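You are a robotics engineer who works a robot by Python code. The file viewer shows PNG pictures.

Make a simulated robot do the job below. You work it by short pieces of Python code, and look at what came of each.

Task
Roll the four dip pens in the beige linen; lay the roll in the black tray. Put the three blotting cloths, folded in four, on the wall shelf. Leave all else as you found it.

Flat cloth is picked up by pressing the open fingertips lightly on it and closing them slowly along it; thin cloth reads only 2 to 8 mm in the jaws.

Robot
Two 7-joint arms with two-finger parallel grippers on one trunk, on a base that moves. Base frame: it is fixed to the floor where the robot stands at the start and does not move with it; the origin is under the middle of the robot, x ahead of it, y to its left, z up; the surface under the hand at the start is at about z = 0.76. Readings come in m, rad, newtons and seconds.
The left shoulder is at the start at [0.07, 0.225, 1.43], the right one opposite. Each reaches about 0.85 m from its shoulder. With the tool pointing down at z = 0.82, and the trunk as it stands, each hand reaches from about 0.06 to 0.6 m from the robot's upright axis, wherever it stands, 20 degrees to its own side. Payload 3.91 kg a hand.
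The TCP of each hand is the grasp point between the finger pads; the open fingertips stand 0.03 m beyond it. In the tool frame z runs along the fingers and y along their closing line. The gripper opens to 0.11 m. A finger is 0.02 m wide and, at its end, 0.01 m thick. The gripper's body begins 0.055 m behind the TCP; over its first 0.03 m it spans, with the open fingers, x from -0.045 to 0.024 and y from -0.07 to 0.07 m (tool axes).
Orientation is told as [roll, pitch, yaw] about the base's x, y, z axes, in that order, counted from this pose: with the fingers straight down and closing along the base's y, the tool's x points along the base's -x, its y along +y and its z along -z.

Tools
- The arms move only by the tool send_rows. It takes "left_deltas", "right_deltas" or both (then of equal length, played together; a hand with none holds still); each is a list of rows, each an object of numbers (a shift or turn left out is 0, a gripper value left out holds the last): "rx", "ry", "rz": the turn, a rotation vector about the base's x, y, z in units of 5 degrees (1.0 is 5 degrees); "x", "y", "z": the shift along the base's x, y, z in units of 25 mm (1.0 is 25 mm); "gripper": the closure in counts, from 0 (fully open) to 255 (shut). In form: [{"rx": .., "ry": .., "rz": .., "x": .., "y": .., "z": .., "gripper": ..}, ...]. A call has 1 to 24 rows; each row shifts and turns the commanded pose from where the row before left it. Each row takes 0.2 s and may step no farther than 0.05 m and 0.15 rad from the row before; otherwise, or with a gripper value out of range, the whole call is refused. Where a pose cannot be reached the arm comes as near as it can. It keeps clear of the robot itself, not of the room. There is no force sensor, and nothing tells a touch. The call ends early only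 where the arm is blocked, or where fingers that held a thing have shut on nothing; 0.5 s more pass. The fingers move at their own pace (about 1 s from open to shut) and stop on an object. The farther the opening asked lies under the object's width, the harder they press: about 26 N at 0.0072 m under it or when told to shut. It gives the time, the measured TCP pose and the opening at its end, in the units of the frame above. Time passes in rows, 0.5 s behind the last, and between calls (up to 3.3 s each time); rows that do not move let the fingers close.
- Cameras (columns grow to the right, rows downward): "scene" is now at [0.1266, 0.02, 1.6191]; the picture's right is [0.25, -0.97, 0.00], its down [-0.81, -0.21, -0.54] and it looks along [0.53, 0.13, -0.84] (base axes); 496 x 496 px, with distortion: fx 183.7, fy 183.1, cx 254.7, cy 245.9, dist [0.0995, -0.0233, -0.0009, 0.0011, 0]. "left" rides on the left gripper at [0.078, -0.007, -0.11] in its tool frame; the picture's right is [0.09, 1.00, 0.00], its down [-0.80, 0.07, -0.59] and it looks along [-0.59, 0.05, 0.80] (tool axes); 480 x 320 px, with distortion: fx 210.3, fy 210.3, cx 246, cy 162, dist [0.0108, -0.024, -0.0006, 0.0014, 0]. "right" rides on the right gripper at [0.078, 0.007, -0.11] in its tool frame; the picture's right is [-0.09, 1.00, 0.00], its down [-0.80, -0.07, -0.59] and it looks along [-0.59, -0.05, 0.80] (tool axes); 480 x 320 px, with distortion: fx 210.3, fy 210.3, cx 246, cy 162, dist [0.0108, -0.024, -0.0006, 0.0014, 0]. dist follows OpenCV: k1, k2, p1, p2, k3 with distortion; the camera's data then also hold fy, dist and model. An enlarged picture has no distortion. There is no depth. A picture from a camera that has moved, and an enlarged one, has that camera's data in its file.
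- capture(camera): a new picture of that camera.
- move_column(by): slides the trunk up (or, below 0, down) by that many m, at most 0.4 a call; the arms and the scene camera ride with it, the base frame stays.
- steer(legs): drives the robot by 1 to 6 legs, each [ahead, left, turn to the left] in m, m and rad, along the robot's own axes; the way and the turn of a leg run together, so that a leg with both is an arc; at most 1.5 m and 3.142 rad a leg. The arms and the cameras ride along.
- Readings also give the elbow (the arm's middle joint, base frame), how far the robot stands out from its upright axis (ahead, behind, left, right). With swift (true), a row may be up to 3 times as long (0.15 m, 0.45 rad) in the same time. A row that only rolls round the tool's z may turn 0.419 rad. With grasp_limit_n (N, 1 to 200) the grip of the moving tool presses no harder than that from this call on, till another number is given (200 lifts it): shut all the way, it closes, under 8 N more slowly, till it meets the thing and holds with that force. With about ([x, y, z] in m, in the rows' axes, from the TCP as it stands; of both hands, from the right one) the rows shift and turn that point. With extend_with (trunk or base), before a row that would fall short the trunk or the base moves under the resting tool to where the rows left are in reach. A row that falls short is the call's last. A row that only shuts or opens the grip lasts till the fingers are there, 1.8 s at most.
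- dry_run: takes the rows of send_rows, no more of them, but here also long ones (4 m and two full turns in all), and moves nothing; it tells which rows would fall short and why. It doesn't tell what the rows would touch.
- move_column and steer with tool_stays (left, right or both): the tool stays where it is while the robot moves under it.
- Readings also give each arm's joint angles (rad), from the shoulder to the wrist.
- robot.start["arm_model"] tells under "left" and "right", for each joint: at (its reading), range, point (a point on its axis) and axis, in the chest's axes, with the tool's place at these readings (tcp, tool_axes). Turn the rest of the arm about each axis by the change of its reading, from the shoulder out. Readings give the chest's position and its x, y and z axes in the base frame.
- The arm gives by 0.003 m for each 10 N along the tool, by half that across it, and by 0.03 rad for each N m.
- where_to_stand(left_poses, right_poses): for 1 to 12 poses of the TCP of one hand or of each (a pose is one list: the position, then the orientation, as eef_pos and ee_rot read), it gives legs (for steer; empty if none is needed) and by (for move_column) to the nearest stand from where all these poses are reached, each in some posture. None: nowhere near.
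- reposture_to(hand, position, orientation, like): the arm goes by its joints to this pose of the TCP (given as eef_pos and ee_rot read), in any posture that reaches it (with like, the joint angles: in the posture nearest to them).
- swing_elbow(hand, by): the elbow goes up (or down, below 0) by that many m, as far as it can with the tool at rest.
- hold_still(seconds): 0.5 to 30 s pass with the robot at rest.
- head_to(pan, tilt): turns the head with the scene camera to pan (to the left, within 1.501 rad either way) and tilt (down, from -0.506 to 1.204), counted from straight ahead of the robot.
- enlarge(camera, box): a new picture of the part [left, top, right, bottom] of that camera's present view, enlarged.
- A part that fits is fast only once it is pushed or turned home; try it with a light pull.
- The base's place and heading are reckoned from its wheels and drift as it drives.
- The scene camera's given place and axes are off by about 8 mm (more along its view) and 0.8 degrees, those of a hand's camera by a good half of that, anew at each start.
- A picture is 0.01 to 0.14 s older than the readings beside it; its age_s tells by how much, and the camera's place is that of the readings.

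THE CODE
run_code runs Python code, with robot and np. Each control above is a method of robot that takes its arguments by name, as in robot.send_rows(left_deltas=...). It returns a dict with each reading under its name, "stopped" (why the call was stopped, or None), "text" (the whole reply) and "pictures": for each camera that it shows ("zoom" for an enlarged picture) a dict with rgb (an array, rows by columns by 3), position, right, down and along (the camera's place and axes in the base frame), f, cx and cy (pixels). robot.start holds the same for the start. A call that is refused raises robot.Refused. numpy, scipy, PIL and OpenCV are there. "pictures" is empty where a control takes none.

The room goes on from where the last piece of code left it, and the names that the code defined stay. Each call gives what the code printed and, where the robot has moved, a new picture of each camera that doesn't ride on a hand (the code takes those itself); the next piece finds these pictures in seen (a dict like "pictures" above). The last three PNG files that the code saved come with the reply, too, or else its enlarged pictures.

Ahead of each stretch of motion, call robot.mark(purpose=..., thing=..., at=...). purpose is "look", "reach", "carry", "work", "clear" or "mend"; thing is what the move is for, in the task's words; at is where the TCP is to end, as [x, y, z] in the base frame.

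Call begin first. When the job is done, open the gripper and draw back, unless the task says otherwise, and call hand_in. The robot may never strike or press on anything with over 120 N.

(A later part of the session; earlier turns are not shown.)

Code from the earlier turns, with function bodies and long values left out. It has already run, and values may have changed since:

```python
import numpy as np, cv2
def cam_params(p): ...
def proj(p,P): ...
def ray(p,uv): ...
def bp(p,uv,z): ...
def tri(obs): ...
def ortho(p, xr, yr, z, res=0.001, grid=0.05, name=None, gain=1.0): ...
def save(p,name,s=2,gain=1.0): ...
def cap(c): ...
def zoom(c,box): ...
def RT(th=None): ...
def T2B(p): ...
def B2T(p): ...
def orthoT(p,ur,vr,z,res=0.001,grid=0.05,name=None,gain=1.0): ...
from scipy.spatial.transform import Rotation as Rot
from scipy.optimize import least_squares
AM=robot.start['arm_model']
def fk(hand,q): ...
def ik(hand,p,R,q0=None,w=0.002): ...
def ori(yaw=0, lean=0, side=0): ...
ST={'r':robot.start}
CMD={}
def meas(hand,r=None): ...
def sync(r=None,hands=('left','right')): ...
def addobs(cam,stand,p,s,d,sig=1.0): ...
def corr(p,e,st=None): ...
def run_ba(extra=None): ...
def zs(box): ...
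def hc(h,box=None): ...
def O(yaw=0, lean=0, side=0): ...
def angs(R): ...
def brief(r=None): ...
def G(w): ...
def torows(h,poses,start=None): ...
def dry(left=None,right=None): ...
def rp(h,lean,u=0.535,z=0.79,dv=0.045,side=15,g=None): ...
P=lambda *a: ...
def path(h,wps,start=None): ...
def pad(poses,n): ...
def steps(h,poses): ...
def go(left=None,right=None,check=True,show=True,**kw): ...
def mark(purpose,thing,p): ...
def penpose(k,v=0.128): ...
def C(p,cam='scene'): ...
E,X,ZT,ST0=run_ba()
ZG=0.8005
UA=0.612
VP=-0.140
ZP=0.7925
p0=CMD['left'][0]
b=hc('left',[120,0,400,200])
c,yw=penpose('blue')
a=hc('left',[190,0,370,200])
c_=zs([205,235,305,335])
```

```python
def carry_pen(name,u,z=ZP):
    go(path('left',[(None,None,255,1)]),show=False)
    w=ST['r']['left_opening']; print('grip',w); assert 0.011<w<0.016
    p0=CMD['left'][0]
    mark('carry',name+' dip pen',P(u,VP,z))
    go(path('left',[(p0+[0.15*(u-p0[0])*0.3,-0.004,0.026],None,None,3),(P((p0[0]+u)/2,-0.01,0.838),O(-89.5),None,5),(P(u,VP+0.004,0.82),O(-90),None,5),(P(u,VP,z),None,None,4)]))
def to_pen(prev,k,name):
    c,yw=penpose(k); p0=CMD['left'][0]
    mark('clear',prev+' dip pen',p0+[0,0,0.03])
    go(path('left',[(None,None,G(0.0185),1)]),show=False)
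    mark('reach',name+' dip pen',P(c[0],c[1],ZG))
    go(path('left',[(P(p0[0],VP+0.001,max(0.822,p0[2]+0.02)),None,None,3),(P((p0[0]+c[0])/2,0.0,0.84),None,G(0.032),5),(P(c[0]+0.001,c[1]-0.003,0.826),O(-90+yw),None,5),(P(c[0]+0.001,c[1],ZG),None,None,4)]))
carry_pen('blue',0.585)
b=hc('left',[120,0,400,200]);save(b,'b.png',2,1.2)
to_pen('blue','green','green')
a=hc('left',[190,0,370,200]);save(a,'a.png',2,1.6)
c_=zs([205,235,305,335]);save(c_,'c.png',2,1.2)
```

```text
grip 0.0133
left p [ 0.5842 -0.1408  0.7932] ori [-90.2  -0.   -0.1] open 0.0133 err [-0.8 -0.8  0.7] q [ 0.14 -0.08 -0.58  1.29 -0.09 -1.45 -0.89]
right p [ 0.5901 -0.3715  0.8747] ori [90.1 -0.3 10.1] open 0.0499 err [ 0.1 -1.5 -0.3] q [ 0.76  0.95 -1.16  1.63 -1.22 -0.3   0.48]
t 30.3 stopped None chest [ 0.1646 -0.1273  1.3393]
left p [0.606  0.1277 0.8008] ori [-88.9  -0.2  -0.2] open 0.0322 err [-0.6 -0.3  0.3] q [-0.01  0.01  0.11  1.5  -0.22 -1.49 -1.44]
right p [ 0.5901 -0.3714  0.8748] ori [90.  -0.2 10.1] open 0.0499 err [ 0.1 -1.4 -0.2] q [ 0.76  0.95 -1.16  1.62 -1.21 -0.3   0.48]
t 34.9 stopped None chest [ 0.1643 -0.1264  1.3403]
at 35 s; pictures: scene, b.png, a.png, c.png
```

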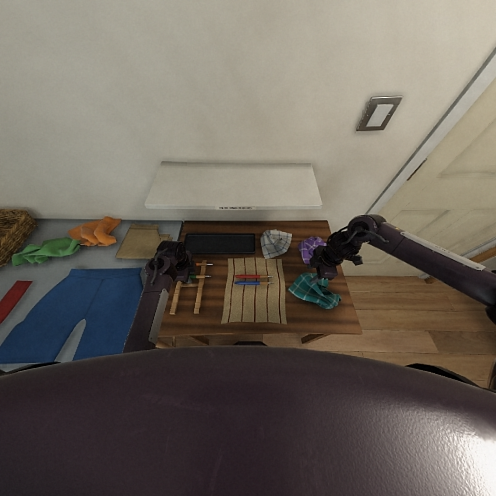

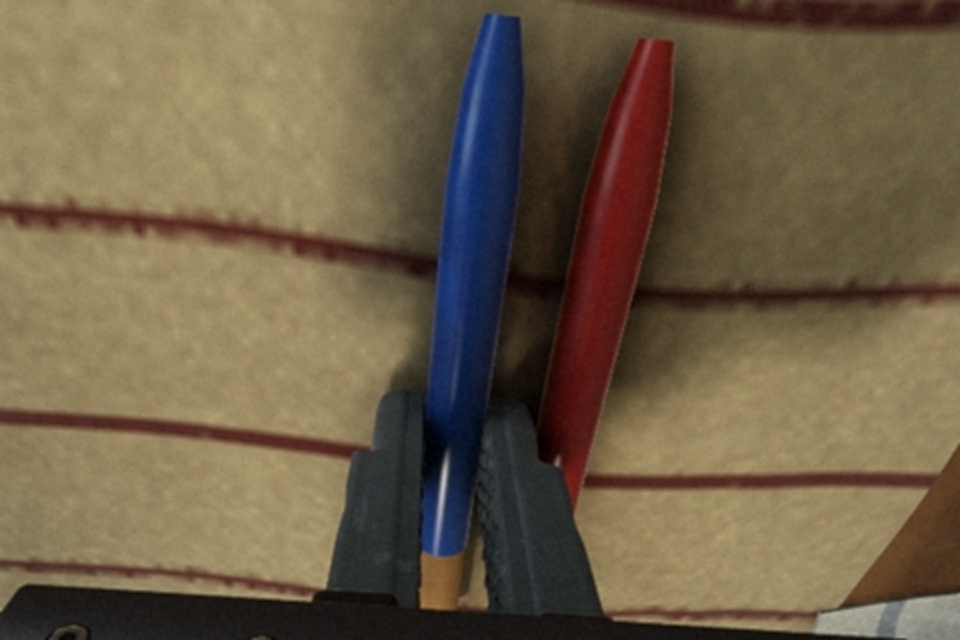

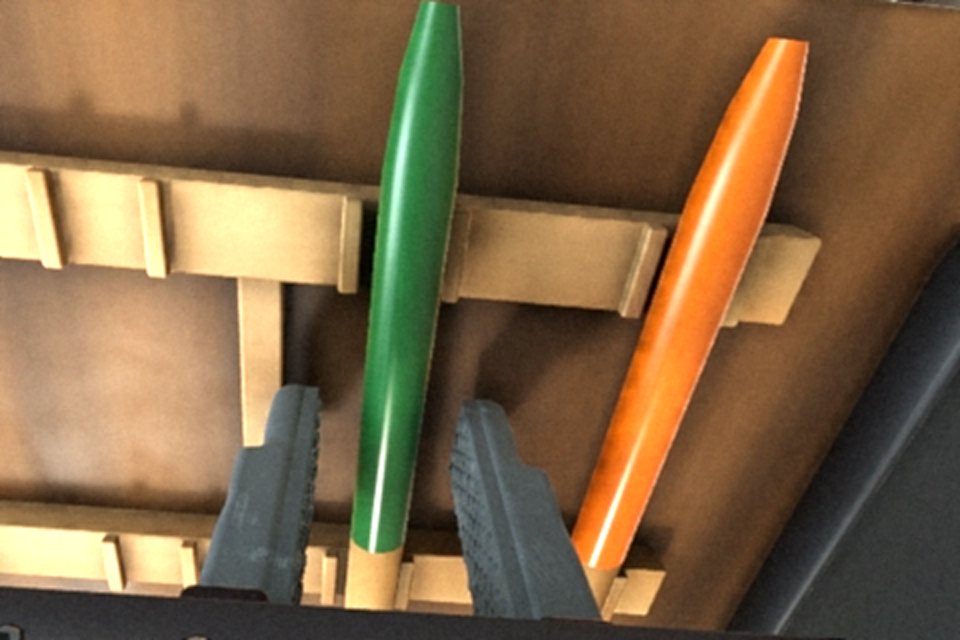

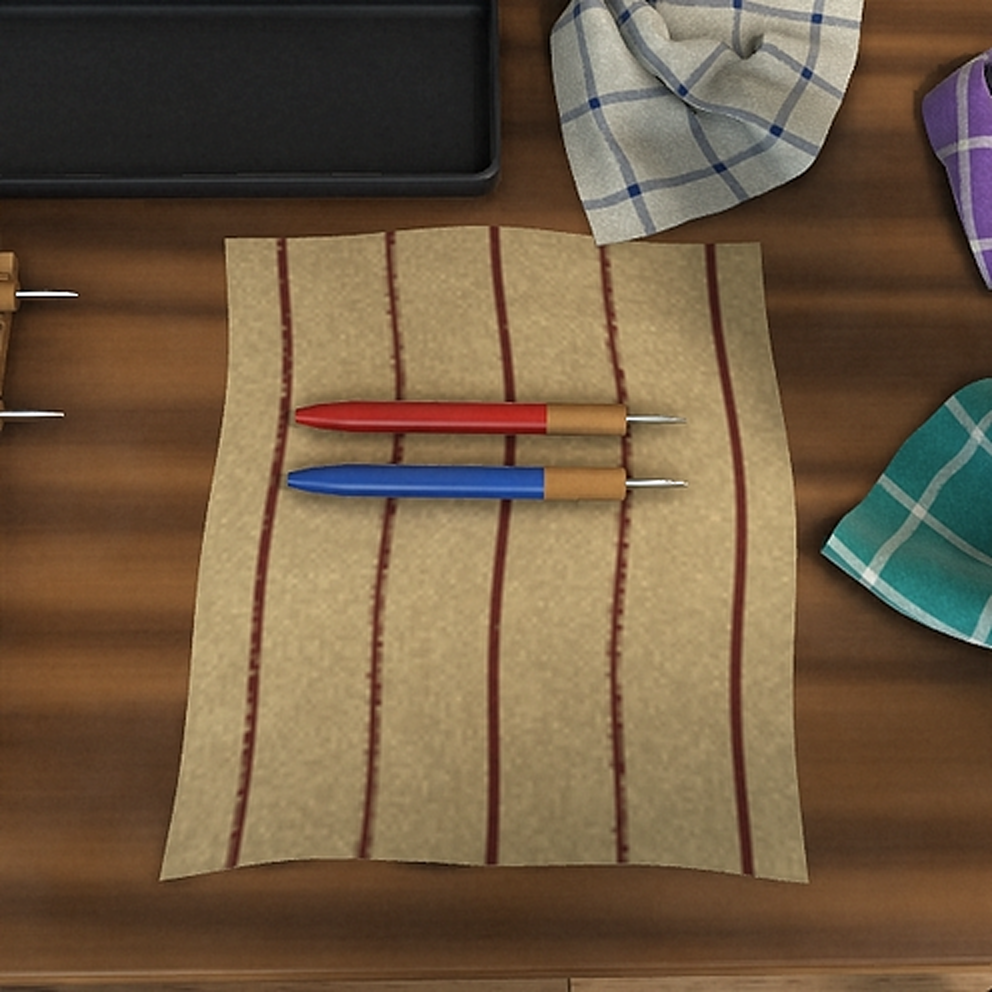

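```python
print(bp(c_,np.array([(400,418),(590,420),(400,482),(590,484)])/2,0.768))
go(path('left',[(None,None,255,1)]),show=False)
w=ST['r']['left_opening']; print('grip',w); assert 0.011<w<0.016
p0=CMD['left'][0]
mark('carry','green dip pen',P(0.624,VP,ZP))
go(path('left',[(p0+[0.001,-0.004,0.026],None,None,3),(P(0.625,-0.01,0.838),O(-89.5),None,5),(P(0.641,VP+0.004,0.82),O(-90),None,5),(P(0.640,VP,ZP+0.002),None,None,4),(P(0.6245,VP,ZP+0.001),None,None,7)]))
b=hc('left',[120,0,400,200]);save(b,'b.png',2,1.2)
c_=zs([205,235,305,335]);save(c_,'c.png',2,1.2)
```

```text
[[ 0.6102 -0.1066  0.768 ]
 [ 0.6102 -0.1895  0.768 ]
 [ 0.5809 -0.1075  0.768 ]
 [ 0.5809 -0.1887  0.768 ]]
grip 0.0133
left p [ 0.6232 -0.1403  0.7935] ori [-89.9   0.2   0. ] open 0.0133 err [-1.3 -0.3  0. ] q [ 0.28 -0.1  -0.53  1.12 -0.33 -1.4  -0.7 ]
right p [ 0.5902 -0.3715  0.8747] ori [90.1 -0.3 10.1] open 0.0499 err [ 0.2 -1.5 -0.3] q [ 0.76  0.95 -1.16  1.62 -1.21 -0.3   0.48]
t 42.3 stopped None chest [ 0.1649 -0.1273  1.3401]
at 42 s; pictures: scene, b.png, c.png
```

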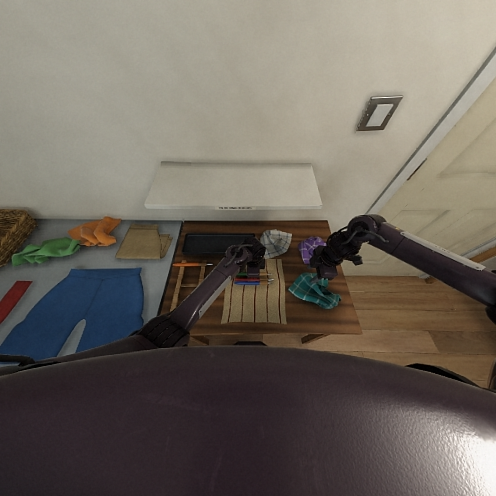

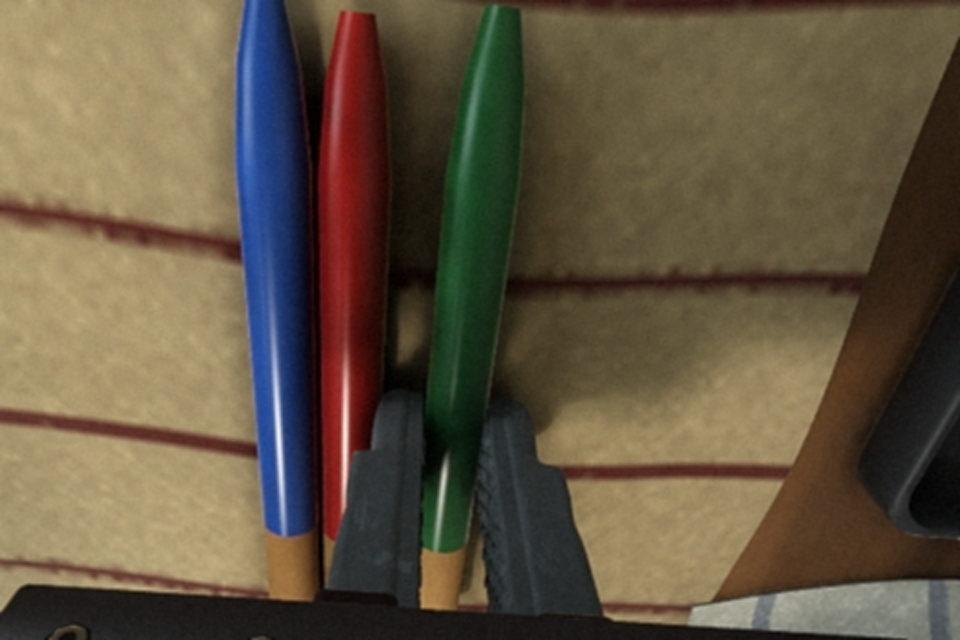

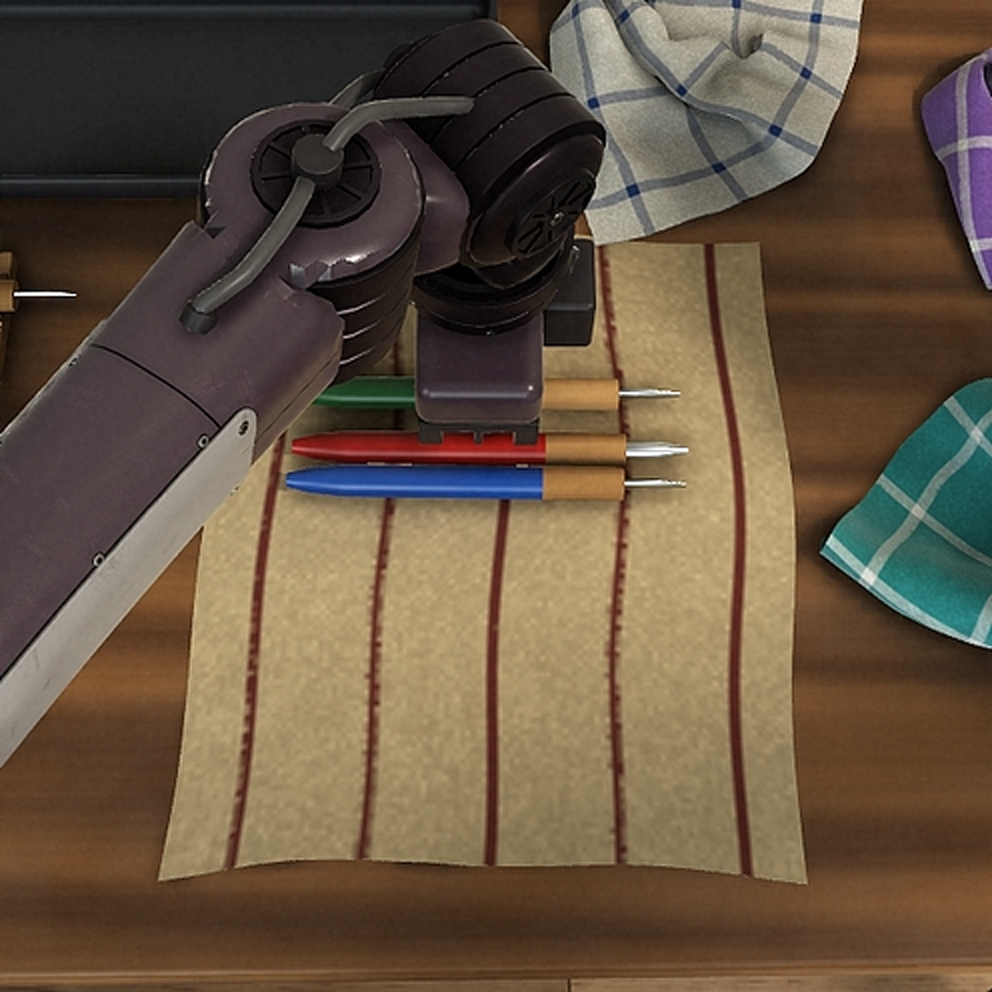

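```python
c,yw=penpose('or'); p0=CMD['left'][0]
mark('clear','green dip pen',p0+[0,0,0.03])
go(path('left',[(p0+[0.0017,0,-0.0005],None,G(0.0182),2),(None,None,None,1),(P(p0[0]+0.003,VP+0.001,0.822),None,None,4),(P(0.64,0.0,0.835),None,G(0.032),5),(P(c[0]+0.001,c[1]-0.003,0.822),O(-90+yw),None,5),(P(c[0]+0.001,c[1],ZG+0.0018),None,None,4)]))
a=hc('left',[190,0,370,200]);save(a,'a.png',2,1.6)
c_=zs([225,255,285,305]);save(c_,'c.png',2,1.2)
```

```text
left p [0.6632 0.1281 0.8032] ori [-88.9  -0.1  -0.1] open 0.0322 err [-1.   0.1  0.9] q [ 0.22  0.09  0.09  1.24 -0.61 -1.44 -1.05]
right p [ 0.5902 -0.3712  0.8748] ori [90.1 -0.3 10.1] open 0.0499 err [ 0.2 -1.2 -0.2] q [ 0.76  0.95 -1.16  1.62 -1.21 -0.3   0.48]
t 47.5 stopped None chest [ 0.165  -0.126   1.3401]
at 47 s; pictures: scene, a.png, c.png
```

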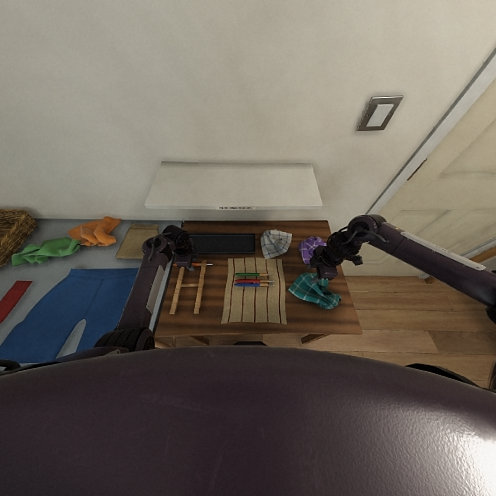

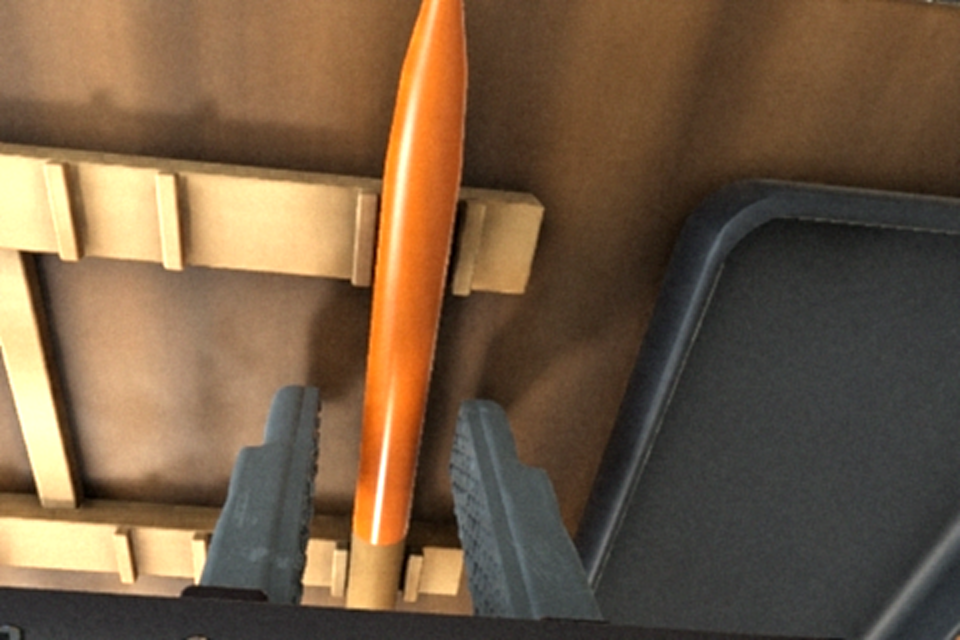

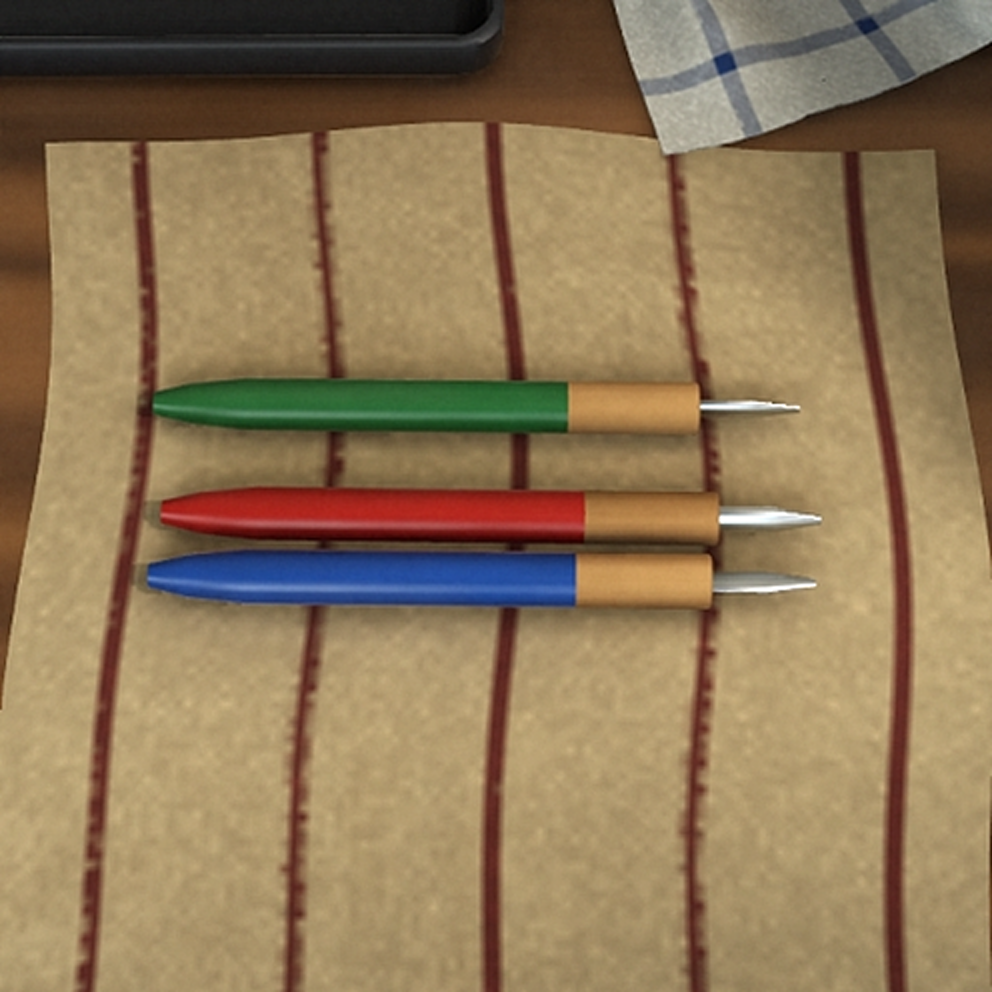

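```python
pp=bp(c_,np.array([(300,405),(640,407),(300,515),(640,518),(300,577),(640,580)])/2,0.768); print(pp)
ug=pp[2:,0].mean(); 
p0=CMD['left'][0]
go(path('left',[(p0+[0.0005,0,-0.0008],None,None,1),(None,None,255,1)]),show=False)
w=ST['r']['left_opening']; print('grip',w); assert 0.011<w<0.016
p0=CMD['left'][0]
mark('carry','orange dip pen',P(ug+0.002,VP-0.002,0.807))
go(path('left',[(p0+[-0.003,-0.004,0.022],None,None,3),(P(0.625,-0.01,0.838),O(-89.5),None,5),(P(ug+0.003,VP+0.002,0.828),O(-90),None,5),(P(ug+0.002,VP-0.002,0.812),None,None,4)]))
b=hc('left',[180,0,340,200]);save(b,'b.png',2,1.2)
```

```text
[[ 0.6203 -0.0967  0.768 ]
 [ 0.6208 -0.1866  0.768 ]
 [ 0.5896 -0.0978  0.768 ]
 [ 0.5897 -0.1859  0.768 ]
 [ 0.5728 -0.0984  0.768 ]
 [ 0.573  -0.1855  0.768 ]]
grip 0.0133
left p [ 0.5817 -0.1425  0.8121] ori [-90.2   0.1  -0.1] open 0.0133 err [-1.6 -0.5  0.1] q [ 0.16 -0.06 -0.56  1.34 -0.41 -1.49 -0.6 ]
right p [ 0.5902 -0.3714  0.8747] ori [90.1 -0.3 10.1] open 0.0499 err [ 0.2 -1.4 -0.3] q [ 0.76  0.95 -1.16  1.62 -1.21 -0.3   0.48]
t 53.4 stopped None chest [ 0.1646 -0.1273  1.3401]
at 53 s; pictures: scene, b.png
```

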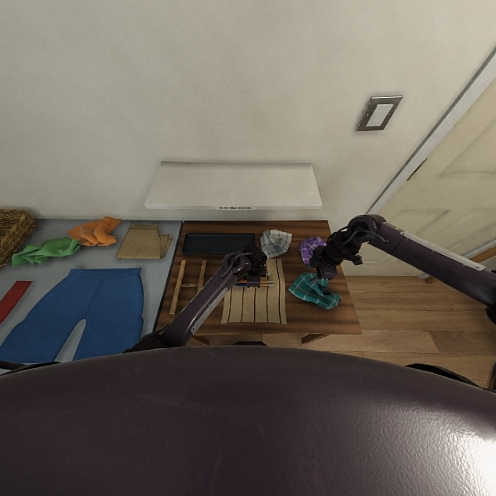

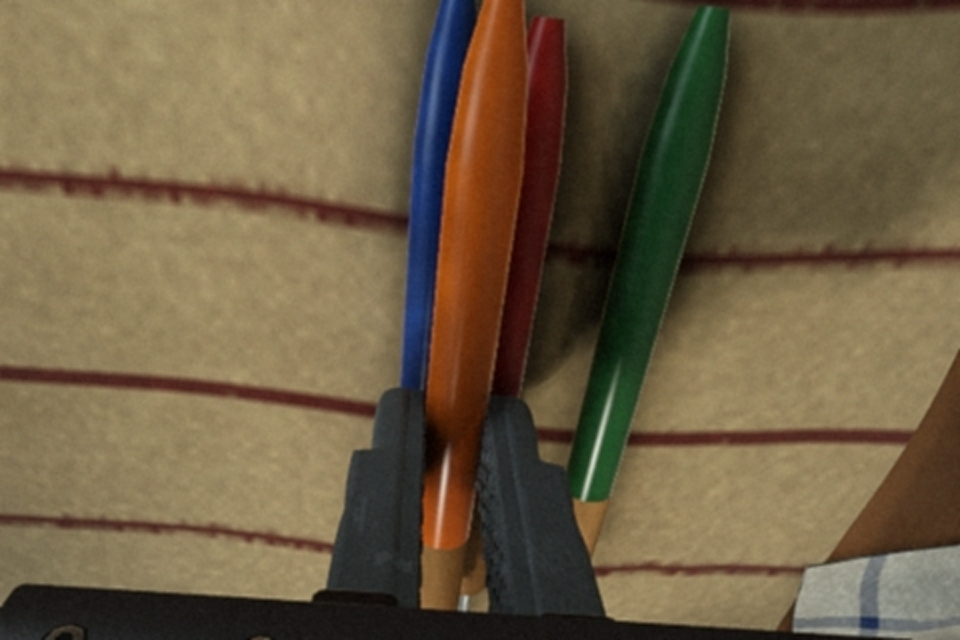

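```python
print('blue L',bp(b,np.array([(414,160),(403,370)])/2,0.768))
print('red R',bp(b,np.array([(557,160),(526,370)])/2,0.768))
print('orange L',bp(b,np.array([(446,170),(429,370)])/2,0.786))
print('orange R',bp(b,np.array([(523,170),(494,370)])/2,0.786))
print('green',bp(b,np.array([(640,180),(700,180),(591,370),(645,370)])/2,0.768))
```

```text
blue L [[ 0.5691 -0.0877  0.768 ]
 [ 0.5692 -0.1342  0.768 ]]
red R [[ 0.5985 -0.0853  0.768 ]
 [ 0.5996 -0.1318  0.768 ]]
orange L [[ 0.5753 -0.0861  0.786 ]
 [ 0.5751 -0.1256  0.786 ]]
orange R [[ 0.5894 -0.0849  0.786 ]
 [ 0.5893 -0.1245  0.786 ]]
green [[ 0.6165 -0.0876  0.768 ]
 [ 0.6291 -0.0866  0.768 ]
 [ 0.6156 -0.1305  0.768 ]
 [ 0.6289 -0.1295  0.768 ]]
at 53 s; pictures: none, as the robot has not moved
```

```python
p0=CMD['left'][0]
go(path('left',[(P(p0[0]+0.0017,p0[1],0.8062),None,None,4)]))
b=hc('left',[180,0,340,200]);save(b,'b.png',2,1.2)
p0=CMD['left'][0]
mark('clear','orange dip pen',p0+[0,0,0.02])
go(path('left',[(None,None,G(0.021),1)]),show=False)
mark('reach','beige linen',P(0.683,-0.045,0.805))
Lp=path('left',[(p0+[0.002,0.002,0.018],None,None,3),(P(0.65,-0.075,0.822),None,G(0.03),5),(P(0.683,-0.045,0.803),O(-90),None,5)])
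Rp=path('right',[(P(0.61,-0.34,0.865),None,G(0.03),4),(P(0.665,-0.27,0.825),O(90,0,2),None,5),(P(0.683,-0.251,0.803),O(90),None,4)])
go(Lp,Rp,grasp_limit_n=26)
a=hc('left');save(a,'a.png',2,1.2)
d=hc('right');save(d,'d.png',2,1.0)
c_=zs([205,235,305,335]);save(c_,'c.png',2,1.2)
```

```text
left p [ 0.5838 -0.142   0.8068] ori [-90.2   0.1  -0.1] open 0.0133 err [-1.2  0.   0.6] q [ 0.17 -0.06 -0.56  1.31 -0.41 -1.47 -0.61]
right p [ 0.5902 -0.3715  0.8747] ori [90.1 -0.3 10.1] open 0.0499 err [ 0.2 -1.5 -0.3] q [ 0.76  0.95 -1.16  1.62 -1.21 -0.3   0.48]
t 54.6 stopped None chest [ 0.1646 -0.1273  1.3401]
!! time: 58.0
left_eef_pos: [0.6463, 0.0988, 0.8227]
left_ee_rot: [0.002, 0.0, -1.307]
left_opening: 0.0302
left_joint angles: [0.274, -0.058, -0.335, 1.229, -0.496, -1.492, -0.738]
left_elbow: [0.298, 0.1589, 1.058]
right_eef_pos: [0.7077, -0.099, 0.8321]
right_ee_rot: [0.002, -0.058, 1.838]
right_opening: 0.0299
right_joint angles: [0.89, 0.496, -1.267, 1.175, -1.234, -0.463, 0.487]
right_elbow: [0.554, -0.343, 1.173]
left joints allow a turn about the tool's z of: [4.363, -1.745]
right joints allow a turn about the tool's z of: [5.236, -4.189]
trunk travel left (down, up): [-0.835, 0.105]
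robot x, y, heading: [0.187, -0.0778, 0.267]
stands out: [0.57, 0.26, 0.28, 0.43]
chest position: [0.19, -0.0796, 1.3402]
chest axes: [[0.9655, 0.2603, -0.0019], [-0.2603, 0.9655, 0.001], [0.0021, -0.0005, 1.0]]
head pan, tilt: [-0.002, 1.0]
stopped in row 10 (right hand): the arm was blocked; the commanded pose is now the measured one
left p [ 0.6496 -0.0739  0.8227] ori [-90.1   0.1  -0. ] open 0.0302 err [-33.4 -28.9  19.7] q [ 0.27 -0.06 -0.34  1.23 -0.5  -1.49 -0.74]
right p [ 0.6571 -0.2809  0.8321] ori [90.1 -0.1  3.3] open 0.0299 err [-25.9 -29.9  29.1] q [ 0.89  0.5  -1.27  1.18 -1.23 -0.46  0.49]
t 58.0 stopped stopped in row 10 (right hand): the arm was blocked; the commanded pose is now the measured one chest [ 0.1625 -0.1266  1.3402]
Traceback (most recent call last):
  File "code23", line 11, in <module>
    go(Lp,Rp,grasp_limit_n=26)
    ~~^^^^^^^^^^^^^^^^^^^^^^^^
  File "code13", line 37, in go
    print('!!',r['text']); brief(); raise RuntimeError('stopped')
                                    ^^^^^^^^^^^^^^^^^^^^^^^^^^^^^
RuntimeError: stopped
at 58 s; pictures: scene, b.png
```

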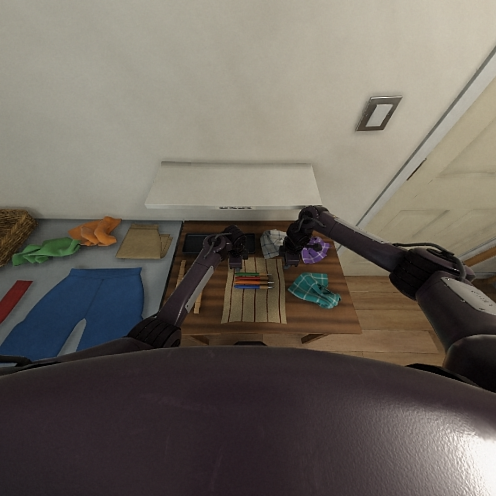

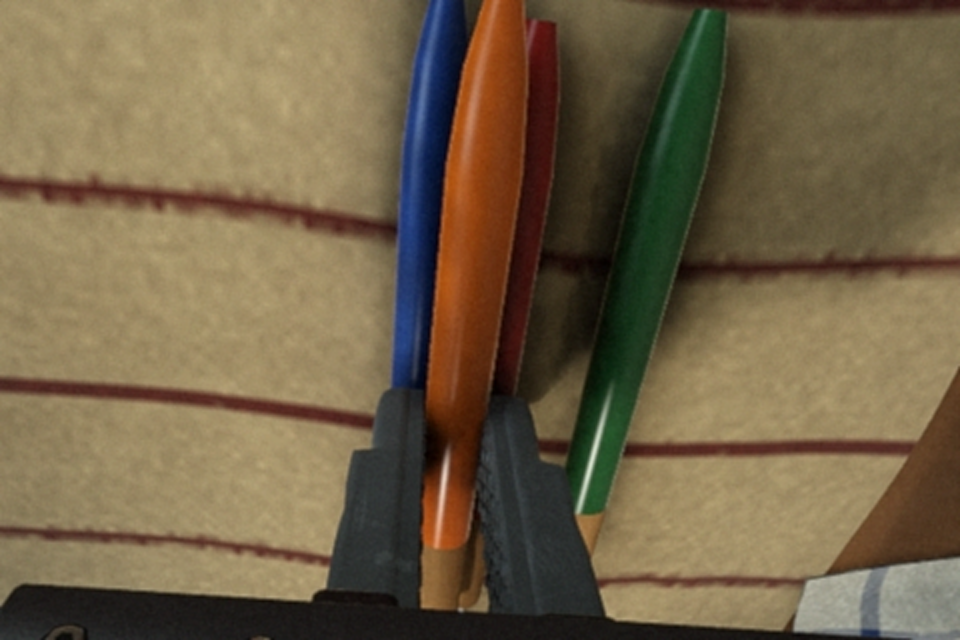

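```python
sync()
a=zs([255,180,355,280]);save(a,'a.png',2,1.2)
c_=zs([205,235,305,335]);save(c_,'c.png',2,1.2)
def armpts(h,q=None):
    r=ST['r']; q=r[h+'_joint angles'] if q is None else q
    p,R,pts=fk(h,q); A=np.array(r['chest axes']); c=np.array(r['chest position'])
    return B2T(c+p@A),B2T(c+pts@A)
for h in ('left','right'): print(h,*armpts(h),sep='\n')
Sh=zs([135,150,335,250]);save(Sh,'b.png',2,1.0)
```

```text
left
[ 0.6477 -0.075   0.8239]
[[ 0.2301  0.0271  1.3406]
 [ 0.2302  0.0971  1.3408]
 [ 0.2545  0.092   1.2544]
 [ 0.3292  0.0735  1.0579]
 [ 0.5966 -0.0195  1.0195]
 [ 0.6469 -0.0748  1.0139]
 [ 0.6472 -0.0749  0.9589]]
right
[ 0.6555 -0.2816  0.8332]
[[ 0.2296 -0.2829  1.3401]
 [ 0.2295 -0.3529  1.34  ]
 [ 0.2909 -0.3957  1.2901]
 [ 0.4451 -0.479   1.1726]
 [ 0.6712 -0.326   1.0882]
 [ 0.6555 -0.2926  1.0229]
 [ 0.6555 -0.2894  0.968 ]]
at 58 s; pictures: a.png, c.png, b.png
```

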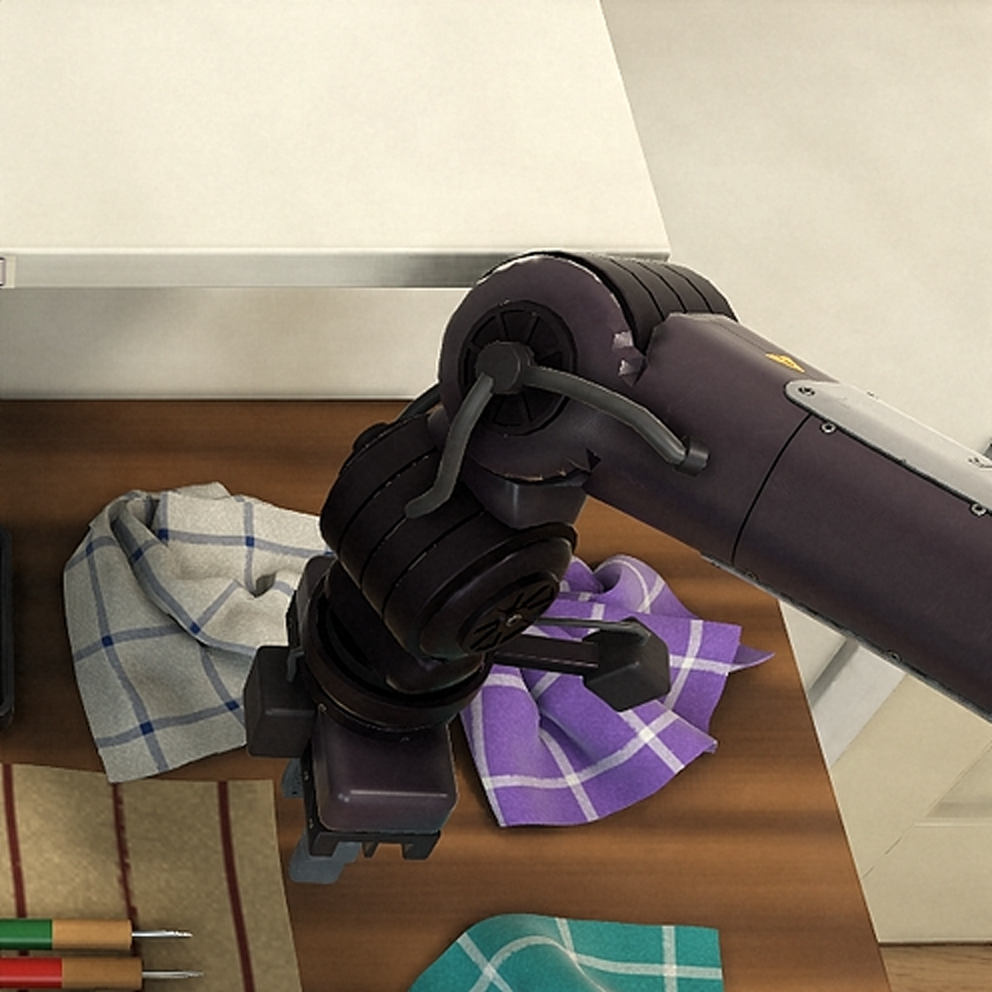

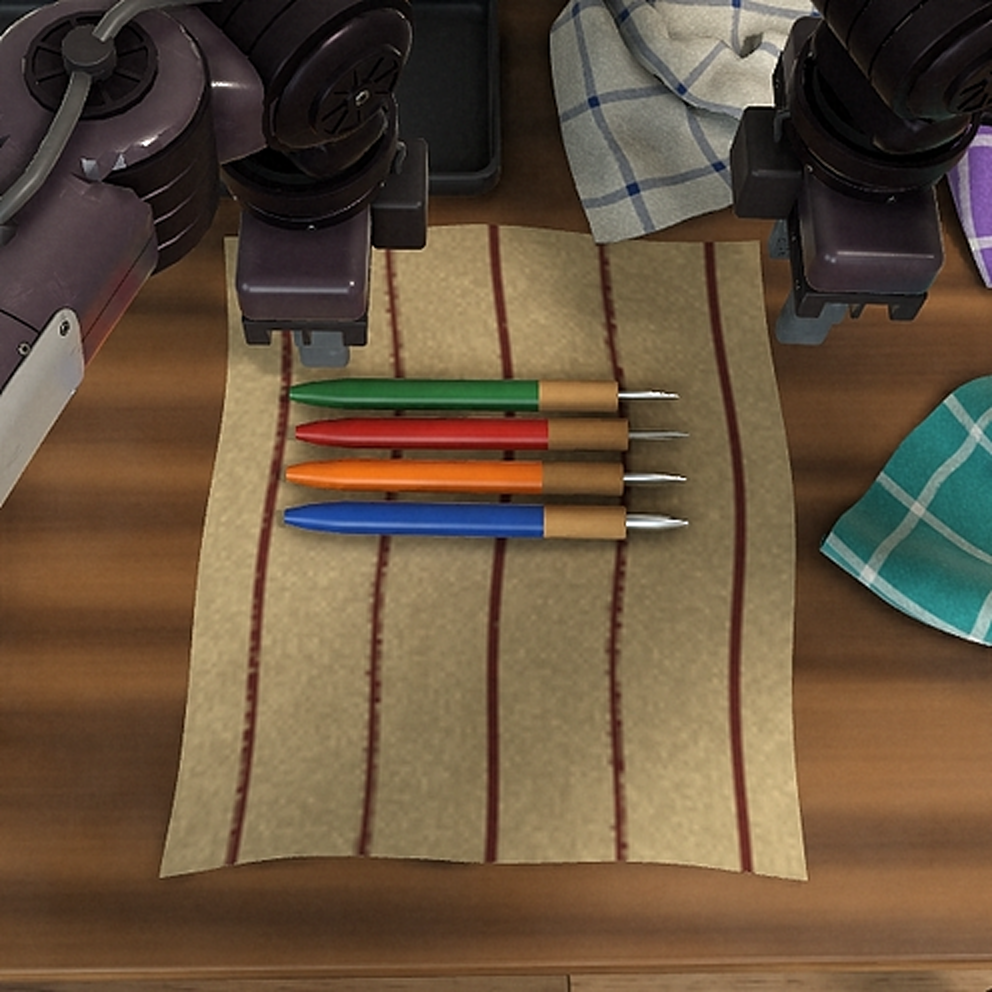

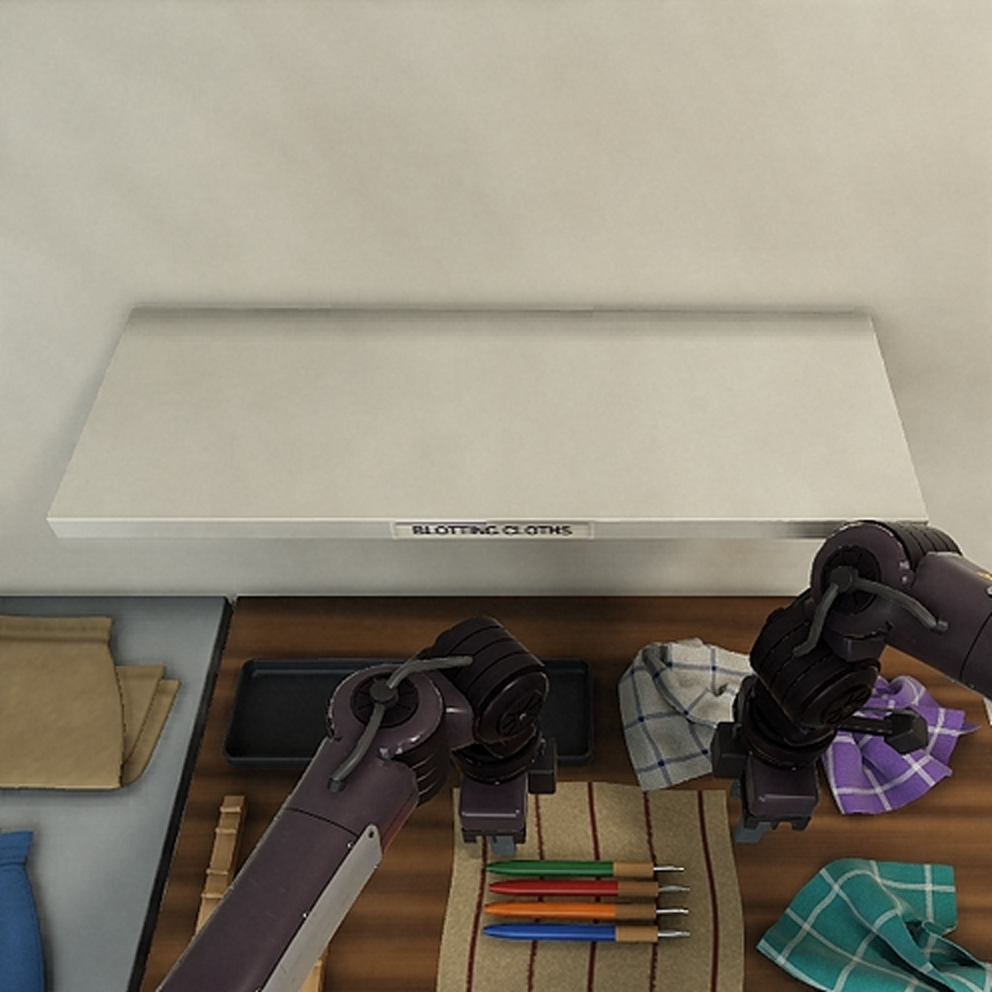

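```python
for z in (1.08,1.09,1.10):
    print(z,bp(Sh,np.array([(133,308),(870,313),(47,518),(928,522)])/2,z).round(3).tolist())
def chestT():
    r=ST['r']; return B2T(r['chest position']), B2T(np.array(r['chest axes']))
def ik_el(h,p,R,ze,q0):
    c,A=chestT(); rg=np.array(AM[h]['range']); pc=A@(p-c); Rc=A@R
    def f(q):
        pp,RR,pts=fk(h,q)
        return np.r_[pp-pc,0.2*Rot.from_matrix(RR@Rc.T).as_rotvec(),0.3*((c+pts[3]@A)[2]-ze),1e-4*(q-q0)]
    s=least_squares(f,np.clip(q0,rg[:,0]+.02,rg[:,1]-.02),bounds=(rg[:,0]+.01,rg[:,1]-.01)); return s.x
q=np.array(ST['r']['right_joint angles'])
for ze in np.arange(1.17,1.04,-0.02):
    q=ik_el('right',CMD['right'][0],CMD['right'][1],ze,q); print(round(ze,2),q.round(2),armpts('right',q)[1][3:5].round(3).tolist())
```

```text
1.08 [[0.938, 0.206, 1.08], [0.949, -0.357, 1.08], [0.719, 0.202, 1.08], [0.727, -0.36, 1.08]]
1.09 [[0.924, 0.198, 1.09], [0.934, -0.352, 1.09], [0.709, 0.194, 1.09], [0.717, -0.355, 1.09]]
1.1 [[0.909, 0.19, 1.1], [0.919, -0.347, 1.1], [0.699, 0.186, 1.1], [0.707, -0.349, 1.1]]
1.17 [ 0.88  0.49 -1.25  1.16 -1.24 -0.47  0.47] [[0.445, -0.476, 1.17], [0.673, -0.326, 1.087]]
1.15 [ 0.78  0.46 -1.06  1.14 -1.29 -0.6   0.39] [[0.431, -0.469, 1.15], [0.674, -0.335, 1.081]]
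1.13 [ 0.68  0.41 -0.86  1.12 -1.34 -0.75  0.3 ] [[0.417, -0.458, 1.13], [0.673, -0.344, 1.074]]
1.11 [ 0.59  0.34 -0.64  1.1  -1.37 -0.92  0.19] [[0.402, -0.442, 1.11], [0.669, -0.353, 1.064]]
1.09 [ 0.49  0.24 -0.4   1.1  -1.38 -1.12  0.05] [[0.384, -0.418, 1.09], [0.661, -0.361, 1.051]]
1.07 [ 0.38  0.11 -0.13  1.14 -1.28 -1.36 -0.22] [[0.359, -0.382, 1.07], [0.641, -0.364, 1.033]]
1.05 [ 0.2  -0.05 -0.02  1.34 -0.47 -1.54 -1.07] [[0.308, -0.338, 1.05], [0.592, -0.328, 1.022]]
at 58 s; pictures: none, as the robot has not moved
```

```python
def cyl_pts(c,ax,rad,hl):
    ax=ax/np.linalg.norm(ax); a=np.cross(ax,[0.3,0.5,0.8]); a/=np.linalg.norm(a); b=np.cross(ax,a)
    t=np.linspace(0,2*np.pi,20,endpoint=False)
    return np.concatenate([c+s*hl*ax+rad*(np.outer(np.cos(t),a)+np.outer(np.sin(t),b)) for s in (-1,-.5,0,.5,1)])
def axes_of(h,q):
    m=AM[h]; R=np.eye(3); out=[]
    for i in range(7):
        ax=np.array(m['axis'][i]); out.append(R@ax); R=R@Rot.from_rotvec(ax/np.linalg.norm(ax)*(q[i]-m['at'][i])).as_matrix()
    return np.array(out)
def arm_cloud(h,q):
    c,A=chestT(); p,R,pts=fk(h,q); pts=c+pts@A; ax=axes_of(h,q)@A
    return np.concatenate([cyl_pts(pts[4],ax[4],0.042,0.042),cyl_pts(pts[5],ax[5],0.042,0.042),cyl_pts((pts[3]+pts[4])/2,pts[4]-pts[3],0.04,0.143)])
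def shelf_dist(Pp):
    lo=np.array([0.722,-0.36,1.055]);hi=np.array([0.95,0.205,1.082])
    return np.linalg.norm(np.maximum(0,np.maximum(lo-Pp,Pp-hi)),axis=1).min()
def clear(): return {h:round(shelf_dist(arm_cloud(h,ST['r'][h+'_joint angles'])),3) for h in ('left','right')}
print(clear())
q0=np.array(ST['r']['right_joint angles'])
pt=P(0.64,-0.262,0.825)
q1=ik_el('right',pt,O(90),1.05,np.array([0.2,-0.05,-0.1,1.34,-0.2,-1.54,-1.2])); print(q1)
for s in np.linspace(0,1,9):
    q=q0+(q1-q0)*s; print(round(s,2),armpts('right',q)[0].round(3),round(shelf_dist(arm_cloud('right',q)),3))
```

```text
{'left': np.float64(0.027), 'right': np.float64(0.0)}
[ 0.2019  0.0106 -0.132   1.3329 -0.7306 -1.5185 -0.7151]
0.0 [ 0.655 -0.282  0.833] 0.0
0.12 [ 0.671 -0.239  0.84 ] 0.002
0.25 [ 0.685 -0.208  0.849] 0.009
0.38 [ 0.696 -0.19   0.858] 0.017
0.5 [ 0.702 -0.185  0.863] 0.027
0.62 [ 0.702 -0.192  0.864] 0.022
0.75 [ 0.693 -0.21   0.857] 0.018
0.88 [ 0.673 -0.234  0.843] 0.019
1.0 [ 0.64  -0.262  0.825] 0.032
at 58 s; pictures: none, as the robot has not moved
```

```python
mark('mend','beige linen',P(0.63,-0.27,0.825))
go(None,path('right',[(P(0.63,-0.27,0.825),O(90),None,4)]),show=False)
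print(clear())
ze=B2T(ST['r']['right_elbow'])[2]
r=robot.swing_elbow(hand='right',by=float(1.048-ze)); ST['r']=r; print(r['stopped']); brief(); print(clear(),B2T(r['right_elbow']))
```

```text
{'left': np.float64(0.026), 'right': np.float64(0.017)}
None
left p [ 0.65   -0.0729  0.8226] ori [-90.1   0.1  -0.1] open 0.0302 err [ 0.4  1.  -0.1] q [ 0.27 -0.06 -0.34  1.23 -0.5  -1.5  -0.74]
right p [ 0.6293 -0.2693  0.8258] ori [90.1 -0.   0. ] open 0.0299 err [-0.7  0.7  0.8] q [ 0.22  0.05 -0.11  1.32 -1.09 -1.49 -0.39]
t 62.0 stopped None chest [ 0.1644 -0.1254  1.3402]
{'left': np.float64(0.026), 'right': np.float64(0.045)} [ 0.3151 -0.3622  1.0521]
at 62 s; pictures: scene
```

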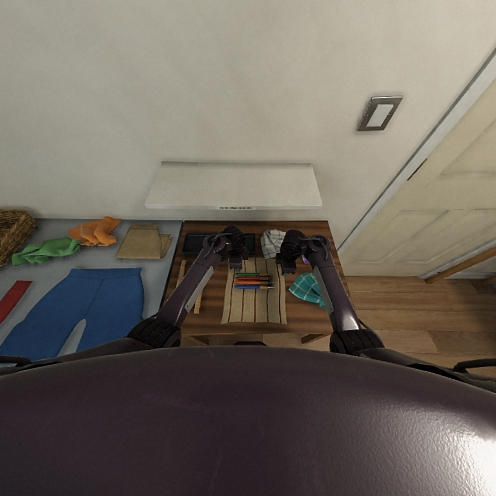

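```python
def predict(h,poses,q=None):
    c,A=chestT(); q=np.array(ST['r'][h+'_joint angles'] if q is None else q); out=[]
    p0,R0_,_=fk(h,ST['r'][h+'_joint angles']); off=meas(h)[0]-(c+p0@A)
    for p,R,g in poses:
        q,e,er=ik(h,A@(p-off-c),A@R,q0=q,w=0.001); out.append((q,e,er,shelf_dist(arm_cloud(h,q))))
    return out
def pre(left=None,right=None):
    for h,ps in (('left',left),('right',right)):
        if ps:
            o=predict(h,ps); print(h,'min shelf',round(min(x[3] for x in o),3),'maxerr',round(max(x[1] for x in o),4),'qend',o[-1][0].round(2),'min j6',round(min(x[0][5] for x in o),2))
    n=max(len(left or []),len(right or []))
    if n<=24: print(dry(left and pad(left,n),right and pad(right,n)))
Lp=path('left',[(P(0.668,-0.055,0.808),None,G(0.026),4),(P(0.683,-0.045,0.798),O(-90),None,4)])
Rp=path('right',[(P(0.66,-0.257,0.808),None,G(0.026),4),(P(0.683,-0.251,0.798),O(90),None,4)])
pre(Lp,Rp)
```

```text
left min shelf 0.023 maxerr 0.0 qend [ 0.38 -0.03 -0.31  1.03 -0.48 -1.38 -0.8 ] min j6 -1.49
right min shelf 0.023 maxerr 0.0 qend [ 0.44  0.08 -0.31  0.99 -0.86 -1.3  -0.48] min j6 -1.48
every row is in reach
at 62 s; pictures: scene
```

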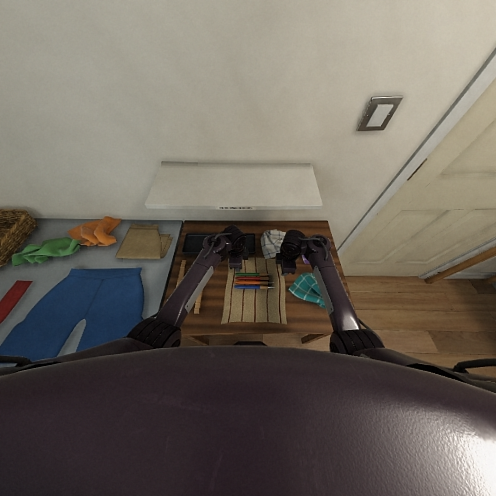

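```python
mark('reach','beige linen',P(0.683,-0.045,0.789))
go(Lp,Rp,grasp_limit_n=26); print(clear())
a=hc('left',[140,30,360,190]);save(a,'a.png',2,1.2)
d=hc('right',[130,30,350,190]);save(d,'d.png',2,1.0)
```

```text
left p [ 0.6837 -0.0444  0.7978] ori [-90.1  -0.   -0.1] open 0.0263 err [ 0.7  0.6 -0.2] q [ 0.38 -0.03 -0.31  1.03 -0.48 -1.38 -0.79]
right p [ 0.6829 -0.2508  0.7992] ori [90.1 -0.   0. ] open 0.026 err [-0.1  0.2  1.2] q [ 0.44  0.09 -0.31  1.   -0.88 -1.3  -0.46]
t 64.2 stopped None chest [ 0.1655 -0.1254  1.3402]
{'left': np.float64(0.025), 'right': np.float64(0.023)}
at 64 s; pictures: scene, a.png, d.png
```

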